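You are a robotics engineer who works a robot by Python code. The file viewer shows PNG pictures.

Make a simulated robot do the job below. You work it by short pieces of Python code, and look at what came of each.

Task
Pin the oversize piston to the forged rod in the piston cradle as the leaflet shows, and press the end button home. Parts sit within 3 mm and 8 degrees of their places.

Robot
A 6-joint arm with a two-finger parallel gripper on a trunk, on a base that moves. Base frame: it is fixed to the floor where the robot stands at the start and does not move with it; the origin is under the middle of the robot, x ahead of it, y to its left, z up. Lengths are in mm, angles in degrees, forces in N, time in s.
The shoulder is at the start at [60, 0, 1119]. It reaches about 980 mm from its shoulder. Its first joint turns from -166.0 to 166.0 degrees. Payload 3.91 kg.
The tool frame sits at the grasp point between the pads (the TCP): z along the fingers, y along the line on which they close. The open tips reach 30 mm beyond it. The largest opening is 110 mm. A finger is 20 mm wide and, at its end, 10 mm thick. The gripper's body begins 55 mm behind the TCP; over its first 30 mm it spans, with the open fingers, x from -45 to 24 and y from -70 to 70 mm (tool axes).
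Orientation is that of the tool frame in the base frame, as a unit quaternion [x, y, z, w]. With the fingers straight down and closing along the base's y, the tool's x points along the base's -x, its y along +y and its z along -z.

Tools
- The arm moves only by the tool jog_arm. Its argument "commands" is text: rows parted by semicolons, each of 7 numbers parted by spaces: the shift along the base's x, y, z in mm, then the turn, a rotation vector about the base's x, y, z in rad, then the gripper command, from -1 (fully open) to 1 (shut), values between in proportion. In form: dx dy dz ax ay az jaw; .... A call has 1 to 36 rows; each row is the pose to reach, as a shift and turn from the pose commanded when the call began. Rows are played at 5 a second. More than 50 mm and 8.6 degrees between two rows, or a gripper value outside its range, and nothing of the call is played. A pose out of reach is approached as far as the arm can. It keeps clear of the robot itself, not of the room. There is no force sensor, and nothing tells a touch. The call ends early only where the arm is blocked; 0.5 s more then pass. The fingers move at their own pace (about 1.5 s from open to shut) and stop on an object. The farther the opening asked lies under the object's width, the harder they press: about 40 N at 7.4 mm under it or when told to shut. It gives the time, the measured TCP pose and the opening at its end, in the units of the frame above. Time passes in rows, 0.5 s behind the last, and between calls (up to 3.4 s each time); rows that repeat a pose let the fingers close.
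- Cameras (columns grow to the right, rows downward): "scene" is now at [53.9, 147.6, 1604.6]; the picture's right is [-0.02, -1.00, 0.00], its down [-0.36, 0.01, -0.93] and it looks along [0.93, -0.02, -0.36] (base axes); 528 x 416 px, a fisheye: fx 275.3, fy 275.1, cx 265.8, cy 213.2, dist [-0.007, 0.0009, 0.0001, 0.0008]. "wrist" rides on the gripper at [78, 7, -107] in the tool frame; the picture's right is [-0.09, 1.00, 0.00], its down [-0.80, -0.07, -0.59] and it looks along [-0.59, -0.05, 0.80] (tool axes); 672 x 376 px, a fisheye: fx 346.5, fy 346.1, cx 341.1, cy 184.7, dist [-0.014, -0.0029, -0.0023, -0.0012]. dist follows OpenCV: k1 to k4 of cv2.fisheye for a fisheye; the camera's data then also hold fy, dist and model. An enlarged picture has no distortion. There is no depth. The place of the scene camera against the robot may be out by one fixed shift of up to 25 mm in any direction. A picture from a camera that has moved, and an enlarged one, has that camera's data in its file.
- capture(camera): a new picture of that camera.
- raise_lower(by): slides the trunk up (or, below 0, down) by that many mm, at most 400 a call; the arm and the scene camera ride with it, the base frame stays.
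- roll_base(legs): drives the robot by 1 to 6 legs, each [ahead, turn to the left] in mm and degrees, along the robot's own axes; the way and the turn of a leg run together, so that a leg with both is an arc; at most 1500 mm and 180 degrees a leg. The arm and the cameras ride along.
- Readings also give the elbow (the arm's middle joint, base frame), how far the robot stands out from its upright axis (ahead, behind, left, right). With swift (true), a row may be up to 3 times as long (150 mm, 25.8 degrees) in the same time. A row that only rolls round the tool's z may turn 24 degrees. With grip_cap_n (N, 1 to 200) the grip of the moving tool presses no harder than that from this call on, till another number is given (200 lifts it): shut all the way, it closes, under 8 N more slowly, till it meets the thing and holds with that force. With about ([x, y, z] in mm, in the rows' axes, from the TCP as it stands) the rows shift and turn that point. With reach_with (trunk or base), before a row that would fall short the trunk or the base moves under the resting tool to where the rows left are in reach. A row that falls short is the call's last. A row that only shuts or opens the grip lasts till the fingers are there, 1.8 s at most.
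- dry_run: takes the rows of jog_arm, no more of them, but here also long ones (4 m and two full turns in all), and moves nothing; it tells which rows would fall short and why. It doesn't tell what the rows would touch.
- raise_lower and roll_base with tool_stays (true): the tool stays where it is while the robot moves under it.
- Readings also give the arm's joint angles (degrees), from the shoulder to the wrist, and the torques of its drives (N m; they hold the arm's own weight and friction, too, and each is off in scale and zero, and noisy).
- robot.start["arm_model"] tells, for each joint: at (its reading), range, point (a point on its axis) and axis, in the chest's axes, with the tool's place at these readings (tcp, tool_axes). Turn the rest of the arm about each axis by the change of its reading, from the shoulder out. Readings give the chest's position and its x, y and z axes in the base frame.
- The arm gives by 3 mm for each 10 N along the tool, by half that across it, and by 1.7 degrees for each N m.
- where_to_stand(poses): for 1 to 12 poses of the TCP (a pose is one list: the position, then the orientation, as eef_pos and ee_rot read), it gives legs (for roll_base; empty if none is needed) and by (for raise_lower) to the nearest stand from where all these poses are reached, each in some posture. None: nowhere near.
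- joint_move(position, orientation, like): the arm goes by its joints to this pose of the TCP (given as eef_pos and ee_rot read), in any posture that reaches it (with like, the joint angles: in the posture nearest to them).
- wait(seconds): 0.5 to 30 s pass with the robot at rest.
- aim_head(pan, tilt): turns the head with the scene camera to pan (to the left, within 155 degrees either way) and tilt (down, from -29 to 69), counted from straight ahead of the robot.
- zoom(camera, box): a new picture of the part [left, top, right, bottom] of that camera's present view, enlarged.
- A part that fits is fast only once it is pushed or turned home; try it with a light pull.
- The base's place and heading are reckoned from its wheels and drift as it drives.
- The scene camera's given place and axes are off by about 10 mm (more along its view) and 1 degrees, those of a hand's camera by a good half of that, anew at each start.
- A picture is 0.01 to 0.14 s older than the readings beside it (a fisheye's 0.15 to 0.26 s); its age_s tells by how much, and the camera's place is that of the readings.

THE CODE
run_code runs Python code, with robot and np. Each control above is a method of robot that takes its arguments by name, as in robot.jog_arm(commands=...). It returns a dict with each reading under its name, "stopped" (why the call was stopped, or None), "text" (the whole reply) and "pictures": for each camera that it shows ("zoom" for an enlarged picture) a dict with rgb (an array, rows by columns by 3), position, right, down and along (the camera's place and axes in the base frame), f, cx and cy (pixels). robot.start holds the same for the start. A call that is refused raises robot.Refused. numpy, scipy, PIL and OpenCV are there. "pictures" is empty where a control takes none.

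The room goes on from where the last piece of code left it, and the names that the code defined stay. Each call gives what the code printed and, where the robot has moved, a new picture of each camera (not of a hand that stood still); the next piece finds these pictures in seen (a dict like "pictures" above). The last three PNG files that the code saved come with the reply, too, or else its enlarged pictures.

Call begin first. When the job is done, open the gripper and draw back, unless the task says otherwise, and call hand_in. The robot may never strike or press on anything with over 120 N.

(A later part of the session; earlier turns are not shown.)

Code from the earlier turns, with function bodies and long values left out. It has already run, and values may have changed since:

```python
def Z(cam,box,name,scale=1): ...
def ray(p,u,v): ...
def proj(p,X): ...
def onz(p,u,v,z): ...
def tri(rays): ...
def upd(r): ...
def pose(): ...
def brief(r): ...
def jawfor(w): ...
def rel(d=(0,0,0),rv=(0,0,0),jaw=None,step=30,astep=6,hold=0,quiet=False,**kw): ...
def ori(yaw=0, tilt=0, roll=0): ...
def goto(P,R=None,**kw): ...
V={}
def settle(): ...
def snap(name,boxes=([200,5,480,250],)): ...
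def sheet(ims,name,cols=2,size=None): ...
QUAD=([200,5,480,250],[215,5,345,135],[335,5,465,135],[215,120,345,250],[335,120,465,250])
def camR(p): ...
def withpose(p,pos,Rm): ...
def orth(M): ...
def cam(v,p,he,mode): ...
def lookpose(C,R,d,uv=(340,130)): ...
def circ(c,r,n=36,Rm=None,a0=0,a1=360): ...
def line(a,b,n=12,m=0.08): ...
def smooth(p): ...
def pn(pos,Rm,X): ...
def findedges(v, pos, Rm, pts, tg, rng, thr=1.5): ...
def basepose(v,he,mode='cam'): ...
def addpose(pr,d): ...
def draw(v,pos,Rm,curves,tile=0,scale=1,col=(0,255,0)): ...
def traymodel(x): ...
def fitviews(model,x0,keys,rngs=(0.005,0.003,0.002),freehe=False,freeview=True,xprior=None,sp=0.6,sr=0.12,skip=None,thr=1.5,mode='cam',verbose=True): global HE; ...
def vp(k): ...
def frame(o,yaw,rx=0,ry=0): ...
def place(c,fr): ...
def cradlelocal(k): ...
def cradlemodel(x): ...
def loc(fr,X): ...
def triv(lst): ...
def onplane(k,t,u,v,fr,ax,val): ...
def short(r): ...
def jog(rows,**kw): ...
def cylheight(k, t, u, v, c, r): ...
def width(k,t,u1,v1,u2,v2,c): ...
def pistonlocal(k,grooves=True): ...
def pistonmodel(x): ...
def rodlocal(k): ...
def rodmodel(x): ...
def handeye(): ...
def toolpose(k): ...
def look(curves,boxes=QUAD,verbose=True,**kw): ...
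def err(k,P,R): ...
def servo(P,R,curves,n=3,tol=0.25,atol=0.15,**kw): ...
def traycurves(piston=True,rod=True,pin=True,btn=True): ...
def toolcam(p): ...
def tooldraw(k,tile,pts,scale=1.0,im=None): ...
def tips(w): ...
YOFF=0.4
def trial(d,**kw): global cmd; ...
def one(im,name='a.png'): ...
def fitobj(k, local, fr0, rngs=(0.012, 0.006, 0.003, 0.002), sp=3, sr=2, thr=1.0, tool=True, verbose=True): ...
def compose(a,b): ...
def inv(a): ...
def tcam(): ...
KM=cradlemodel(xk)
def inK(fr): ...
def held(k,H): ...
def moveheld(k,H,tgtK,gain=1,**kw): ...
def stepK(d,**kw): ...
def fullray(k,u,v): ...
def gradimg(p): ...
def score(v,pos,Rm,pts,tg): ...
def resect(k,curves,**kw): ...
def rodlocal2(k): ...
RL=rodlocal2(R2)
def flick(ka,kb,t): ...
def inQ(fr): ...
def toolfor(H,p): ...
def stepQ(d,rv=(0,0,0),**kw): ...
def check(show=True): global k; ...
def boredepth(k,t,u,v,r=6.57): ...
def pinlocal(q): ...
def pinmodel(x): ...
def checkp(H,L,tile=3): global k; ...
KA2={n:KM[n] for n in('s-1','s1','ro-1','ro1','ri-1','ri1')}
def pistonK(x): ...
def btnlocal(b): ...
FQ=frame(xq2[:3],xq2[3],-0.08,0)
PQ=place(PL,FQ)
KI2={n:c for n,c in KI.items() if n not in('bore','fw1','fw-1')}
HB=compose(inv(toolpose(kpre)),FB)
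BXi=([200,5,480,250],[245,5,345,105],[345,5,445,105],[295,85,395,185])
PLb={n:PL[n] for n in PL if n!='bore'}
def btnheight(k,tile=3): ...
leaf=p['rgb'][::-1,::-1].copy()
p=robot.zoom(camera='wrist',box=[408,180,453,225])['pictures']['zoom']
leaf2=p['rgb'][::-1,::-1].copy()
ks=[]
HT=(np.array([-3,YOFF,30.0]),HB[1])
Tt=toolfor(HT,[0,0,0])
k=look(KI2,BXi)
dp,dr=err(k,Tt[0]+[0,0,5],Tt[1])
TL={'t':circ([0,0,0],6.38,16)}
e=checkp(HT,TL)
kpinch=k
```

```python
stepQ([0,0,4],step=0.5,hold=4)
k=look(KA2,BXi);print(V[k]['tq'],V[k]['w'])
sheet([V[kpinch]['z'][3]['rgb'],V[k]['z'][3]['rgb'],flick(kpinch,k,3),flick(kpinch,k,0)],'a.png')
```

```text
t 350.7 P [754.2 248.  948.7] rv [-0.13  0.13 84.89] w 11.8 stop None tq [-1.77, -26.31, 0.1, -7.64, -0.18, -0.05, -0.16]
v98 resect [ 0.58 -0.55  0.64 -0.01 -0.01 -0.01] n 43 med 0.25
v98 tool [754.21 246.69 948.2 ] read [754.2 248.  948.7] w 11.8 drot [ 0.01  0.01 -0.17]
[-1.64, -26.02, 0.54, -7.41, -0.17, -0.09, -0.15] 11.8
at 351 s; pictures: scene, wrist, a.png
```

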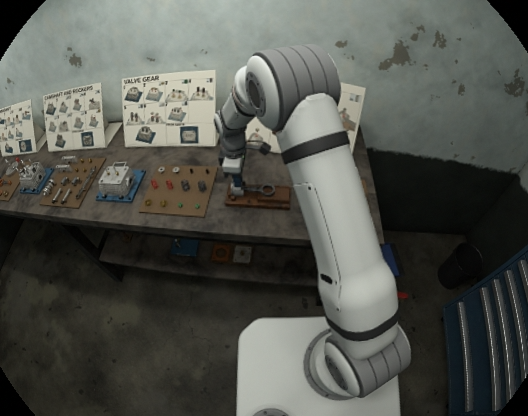

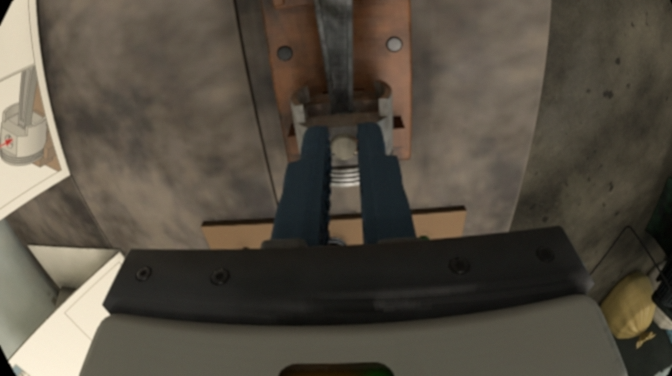

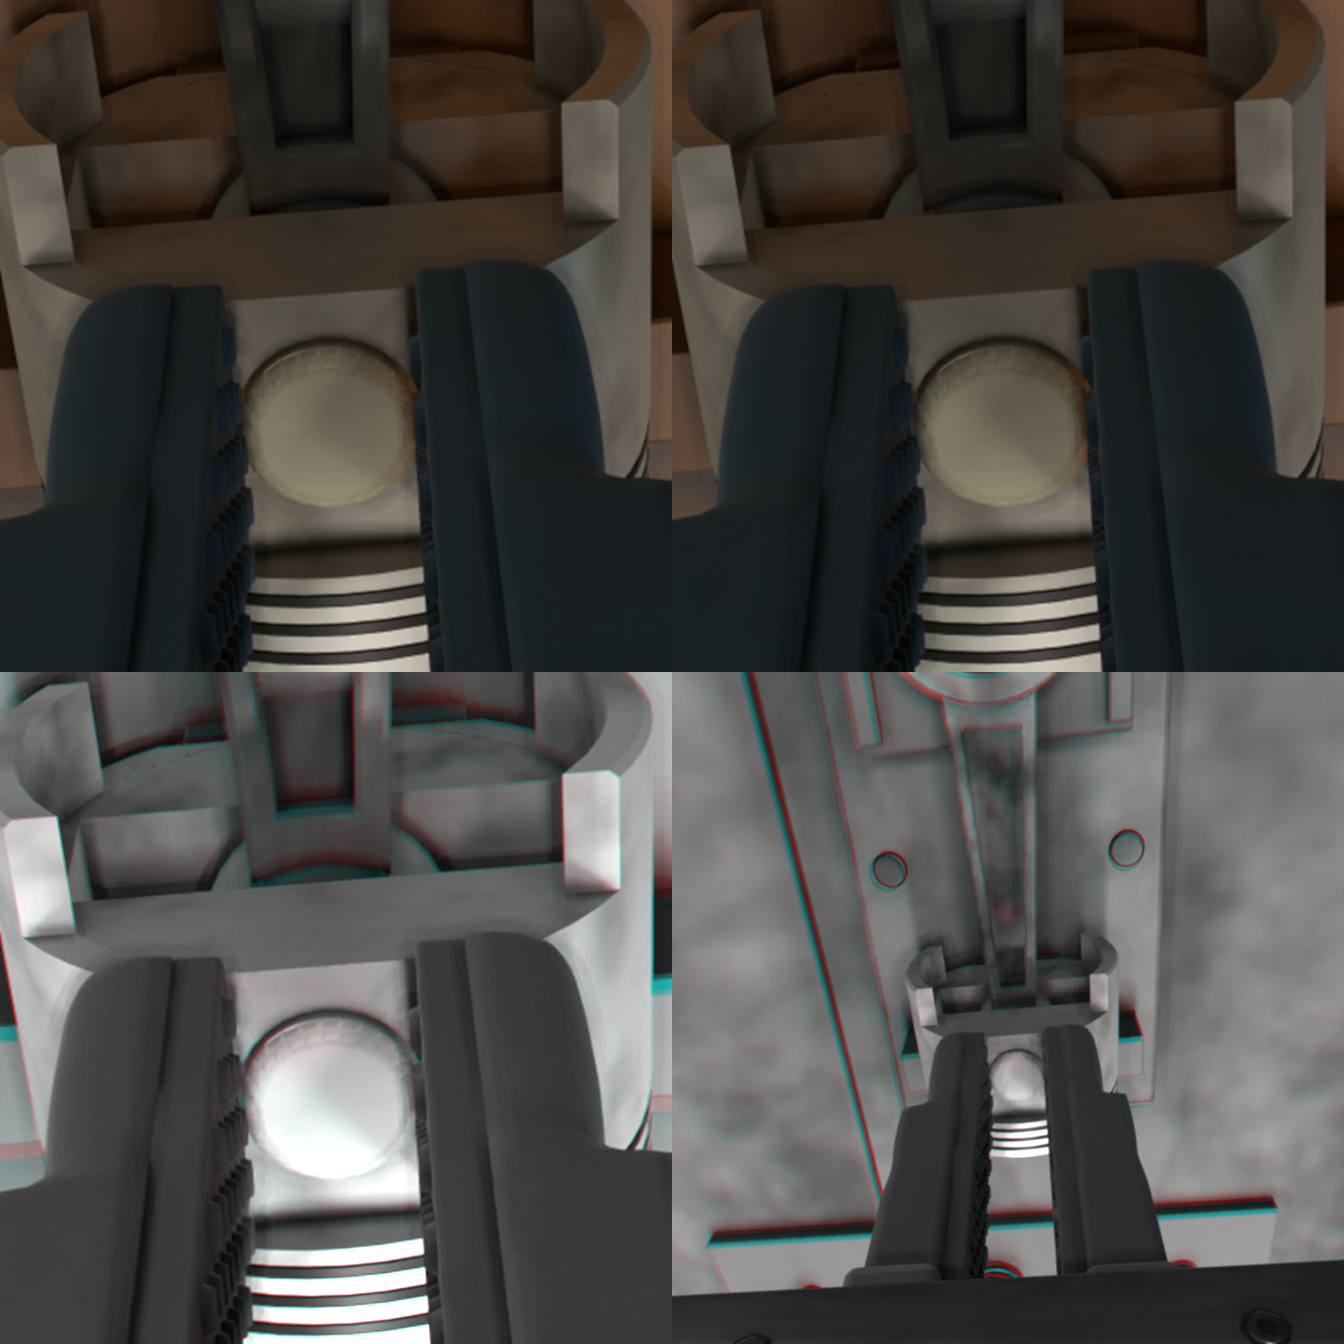

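```python
stepQ([0,0,-4.2],step=0.5,hold=4)
k=look(KA2,BXi);print(V[k]['tq'])
rel(jaw=jawfor(24),hold=4,grip_cap_n=200)
rel([0,0,20],step=4);rel([0,0,35],step=12,jaw=-1)
ks=[]
for y,t,C,d in [(85,20,[750,205,895],245),(30,12,[750,205,895],245),(-5,22,[750,205,895],260),(-70,15,[750,215,895],250)]:
    R=ori(y,t);P=lookpose(C,R,d);assert P[2]>980
    goto(P,R,quiet=True,hold=2);ks.append(look(KA2,verbose=False))
RLf={n:RL[n] for n in('bo','bi','w1','w-1')}
def final(x):
    c={**KA2,**{n:KM[n] for n in KM if n[0]=='k'}}
    c.update(place(PLb,frame(x[:3],*x[3:6])));c.update({'R'+n:v for n,v in place(RLf,frame(x[6:9],*x[9:12])).items()});return c
x0=np.r_[FQ[0],-4.97,0,0,FQ[0]+[0,0,-14.45],-4.97,0,0]
xf=fitviews(final,x0,ks,rngs=(0.005,0.003,0.002),sr=0.07,xprior=lambda x:(x-x0)/2)
fq=frame(xf[:3],*xf[3:6]);fr=frame(xf[6:9],*xf[9:12])
print('piston in cradle',inK(fq));print('rod in cradle',inK(fr));print('rod in piston',compose(inv(fq),fr)[0])
sheet([draw(V[k],*vp(k),final(xf),0) if i%2 else V[k]['z'][0]['rgb'] for i,k in enumerate(ks)],'a.png')
```

```text
t 353.9 P [754.5 248.5 946.6] rv [-0.13  0.13 84.89] w 11.8 stop None tq [-1.83, -23.54, 0.06, -6.25, -0.13, -0.24, -0.09]
v99 resect [ 0.1  -0.67 -0.04 -0.01 -0.    0.  ] n 42 med 0.22
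v99 tool [754.35 246.88 945.77] read [754.5 248.5 946.6] w 11.8 drot [-0.09  0.1  -0.17]
[-1.75, -23.67, 0.09, -6.78, -0.1, -0.17, -0.14]
t 356.0 P [753.9 247.7 946.7] rv [-0.13  0.   84.89] w 23.6 stop None tq [-2.11, -22.99, 0.07, -6.13, -0.2, 0.01, -0.18]
t 357.4 P [753.1 248.1 965.1] rv [-0.13  0.13 84.89] w 23.5 stop None tq [-1.75, -23.79, -0.03, -6.98, -0.16, -0.07, -0.2]
t 358.7 P [ 753.2  247.6 1000.3] rv [-0.13  0.   84.81] w 109.9 stop None tq [-2.01, -23.72, 0.16, -8.37, -0.22, -0.06, -0.16]
rng 0.005 n 1522 med 0.414
rng 0.003 n 1482 med 0.266
rng 0.002 n 1490 med 0.224
piston in cradle (array([ 0.2 , -0.07, 42.57]), array([ 0.12, -0.03,  0.35]))
rod in cradle (array([ 0.22,  0.18, 25.04]), array([-1.35,  1.01, -0.25]))
rod in piston [  0.01   0.21 -17.54]
at 369 s; pictures: scene, wrist, a.png
```

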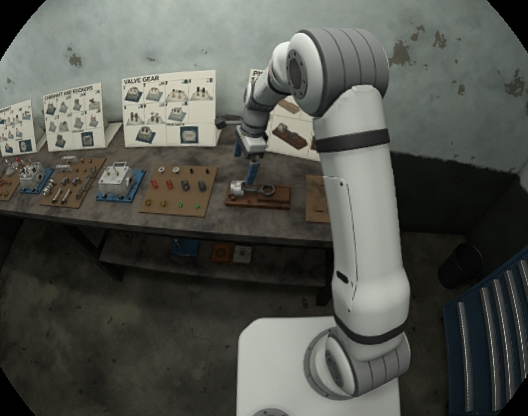

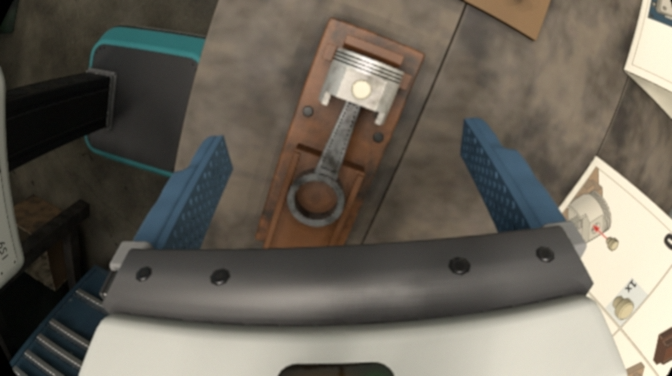

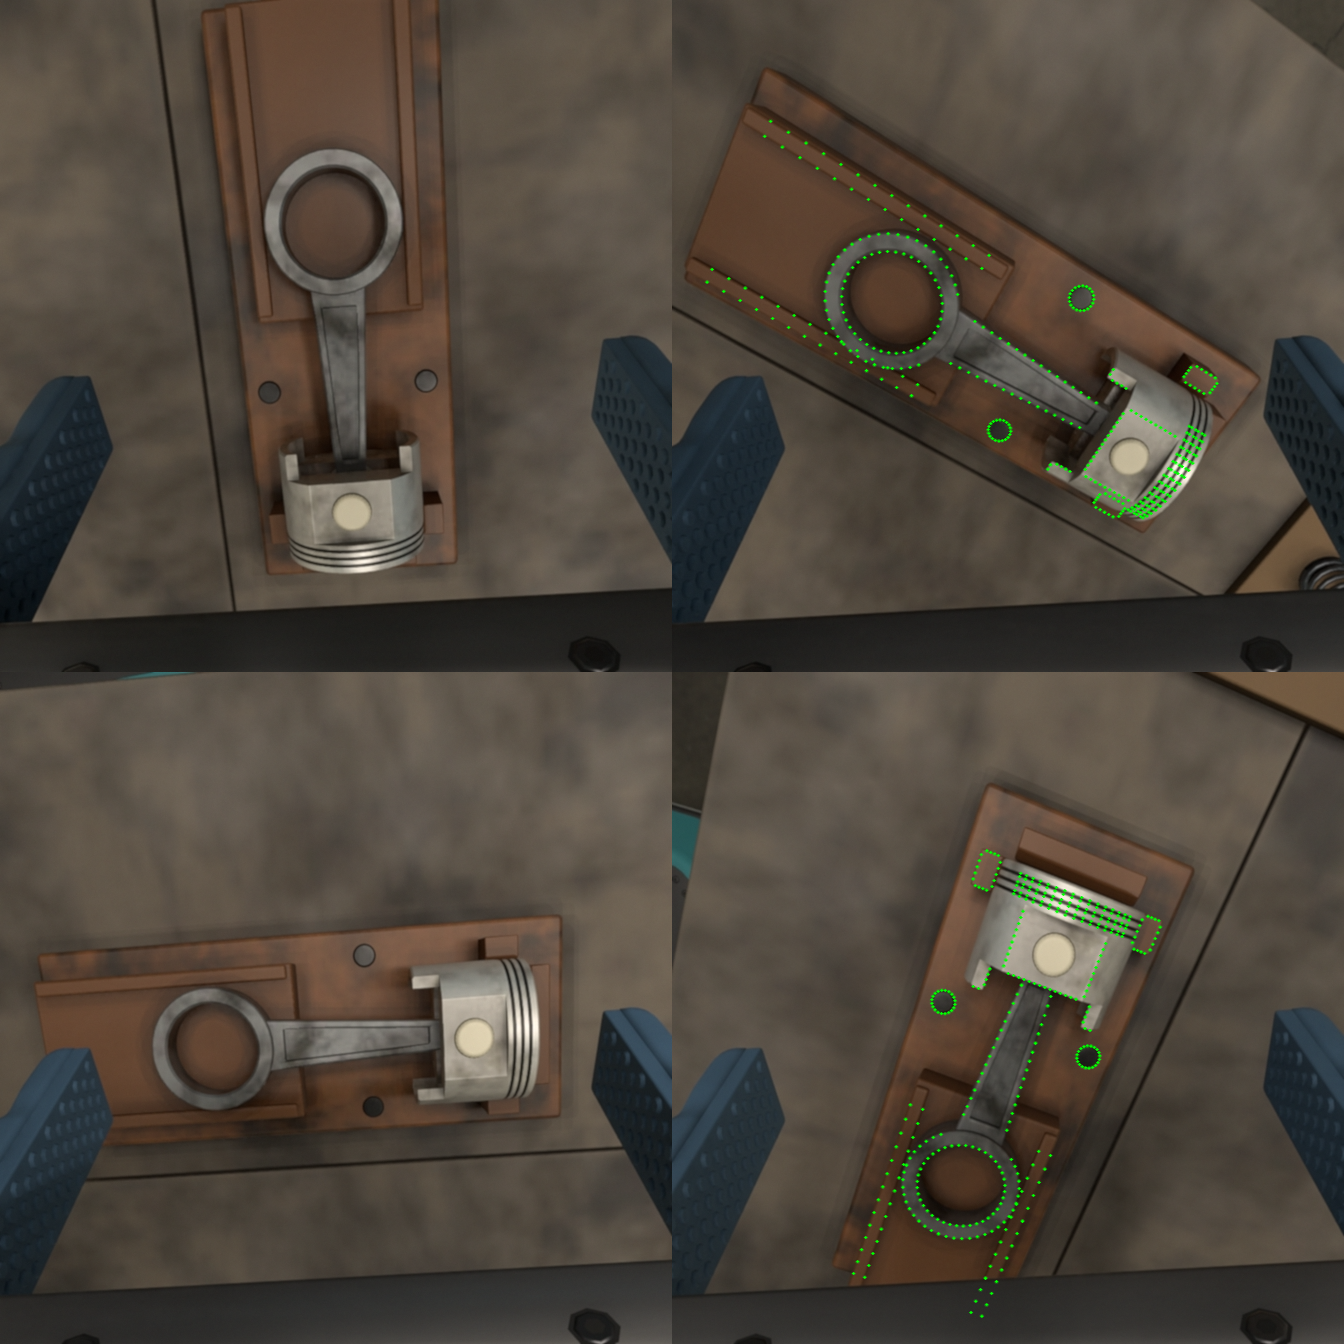

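```python
goto([700,150,1080],ori(-30,0),jaw=-1)
goto([570,-60,1136],ori(0))
Z('scene',[215,150,385,235],'a.png',2)
Z('scene',[222,168,292,218],'b.png',1.8)
```

```text
t 371.5 P [ 701.   150.  1079.1] rv [  0.23  -0.58 -29.8 ] w 109.9 stop None tq [-2.12, -17.98, 0.33, -7.84, -0.26, 0.01, -0.18]
t 373.8 P [ 570.1  -60.7 1138.1] rv [-0.11  0.   -0.11] w 109.9 stop None tq [-2.3, -8.98, -0.02, -8.49, -0.24, 0.08, -0.15]
at 374 s; pictures: scene, wrist, a.png, b.png
```

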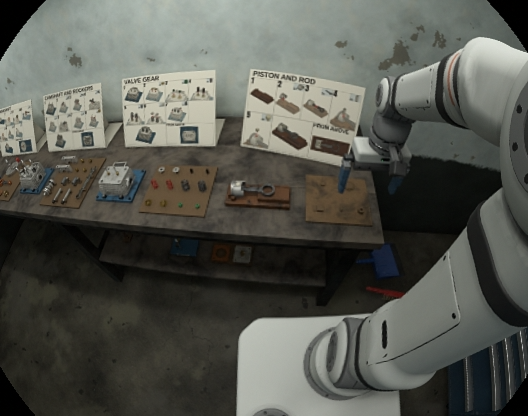

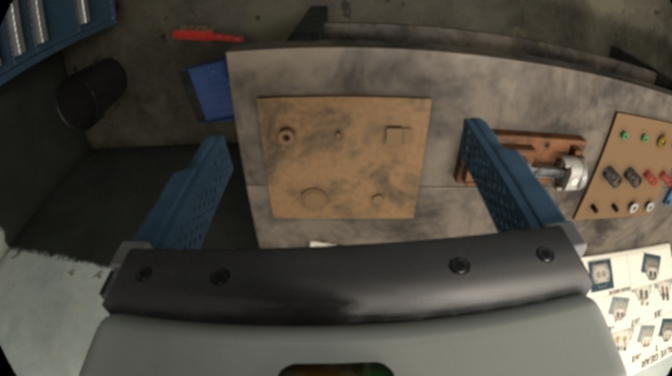

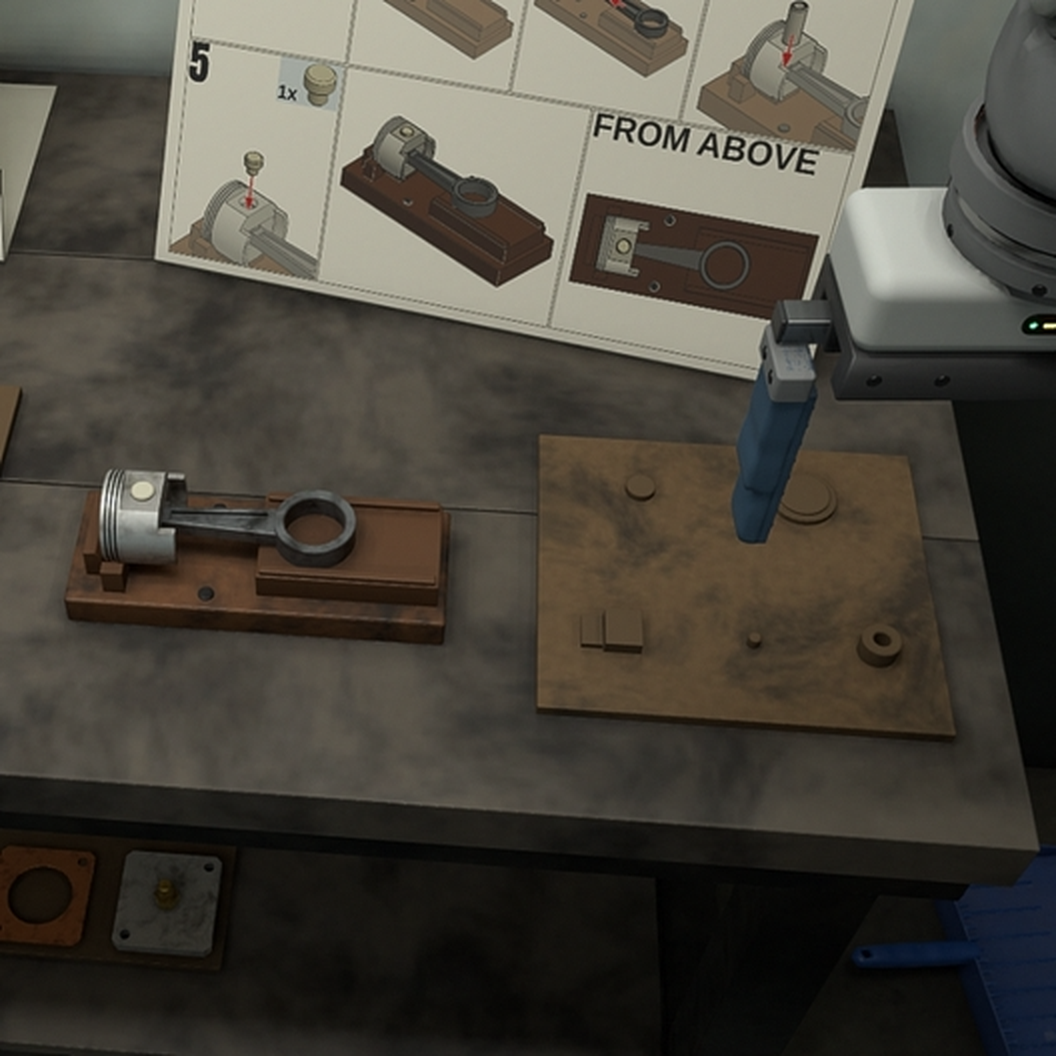

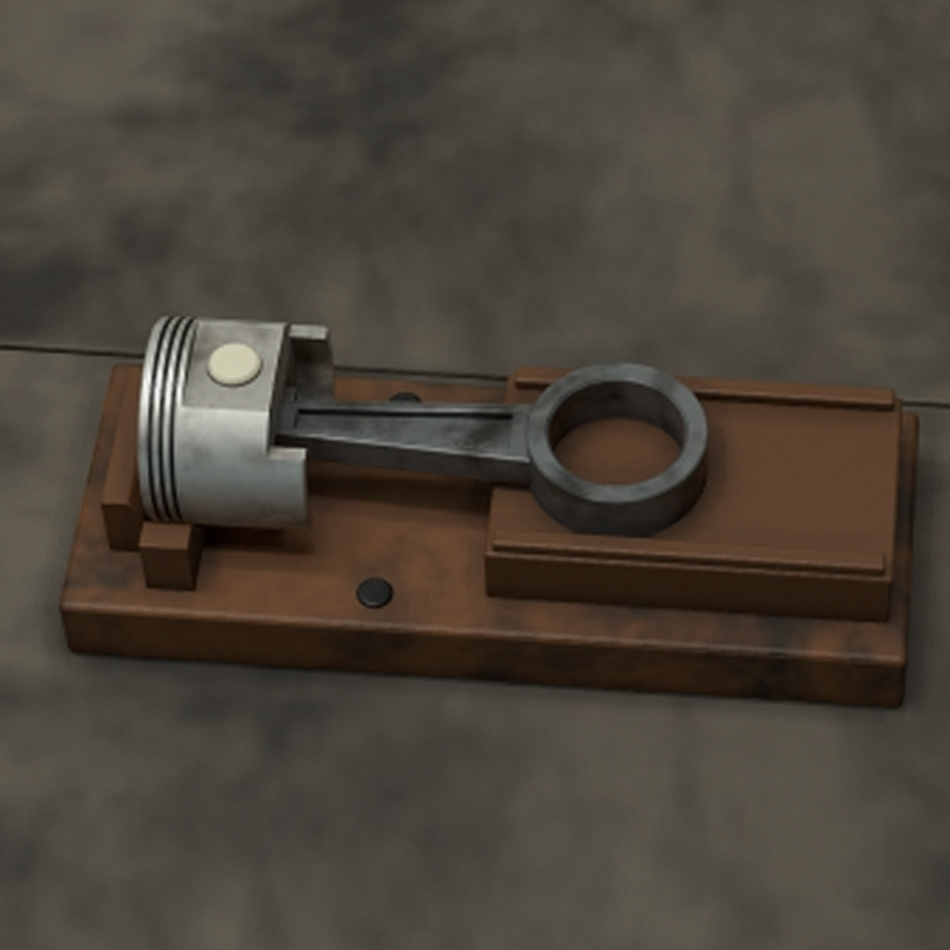

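Request:
hand_in()

```text
Handed in.
```

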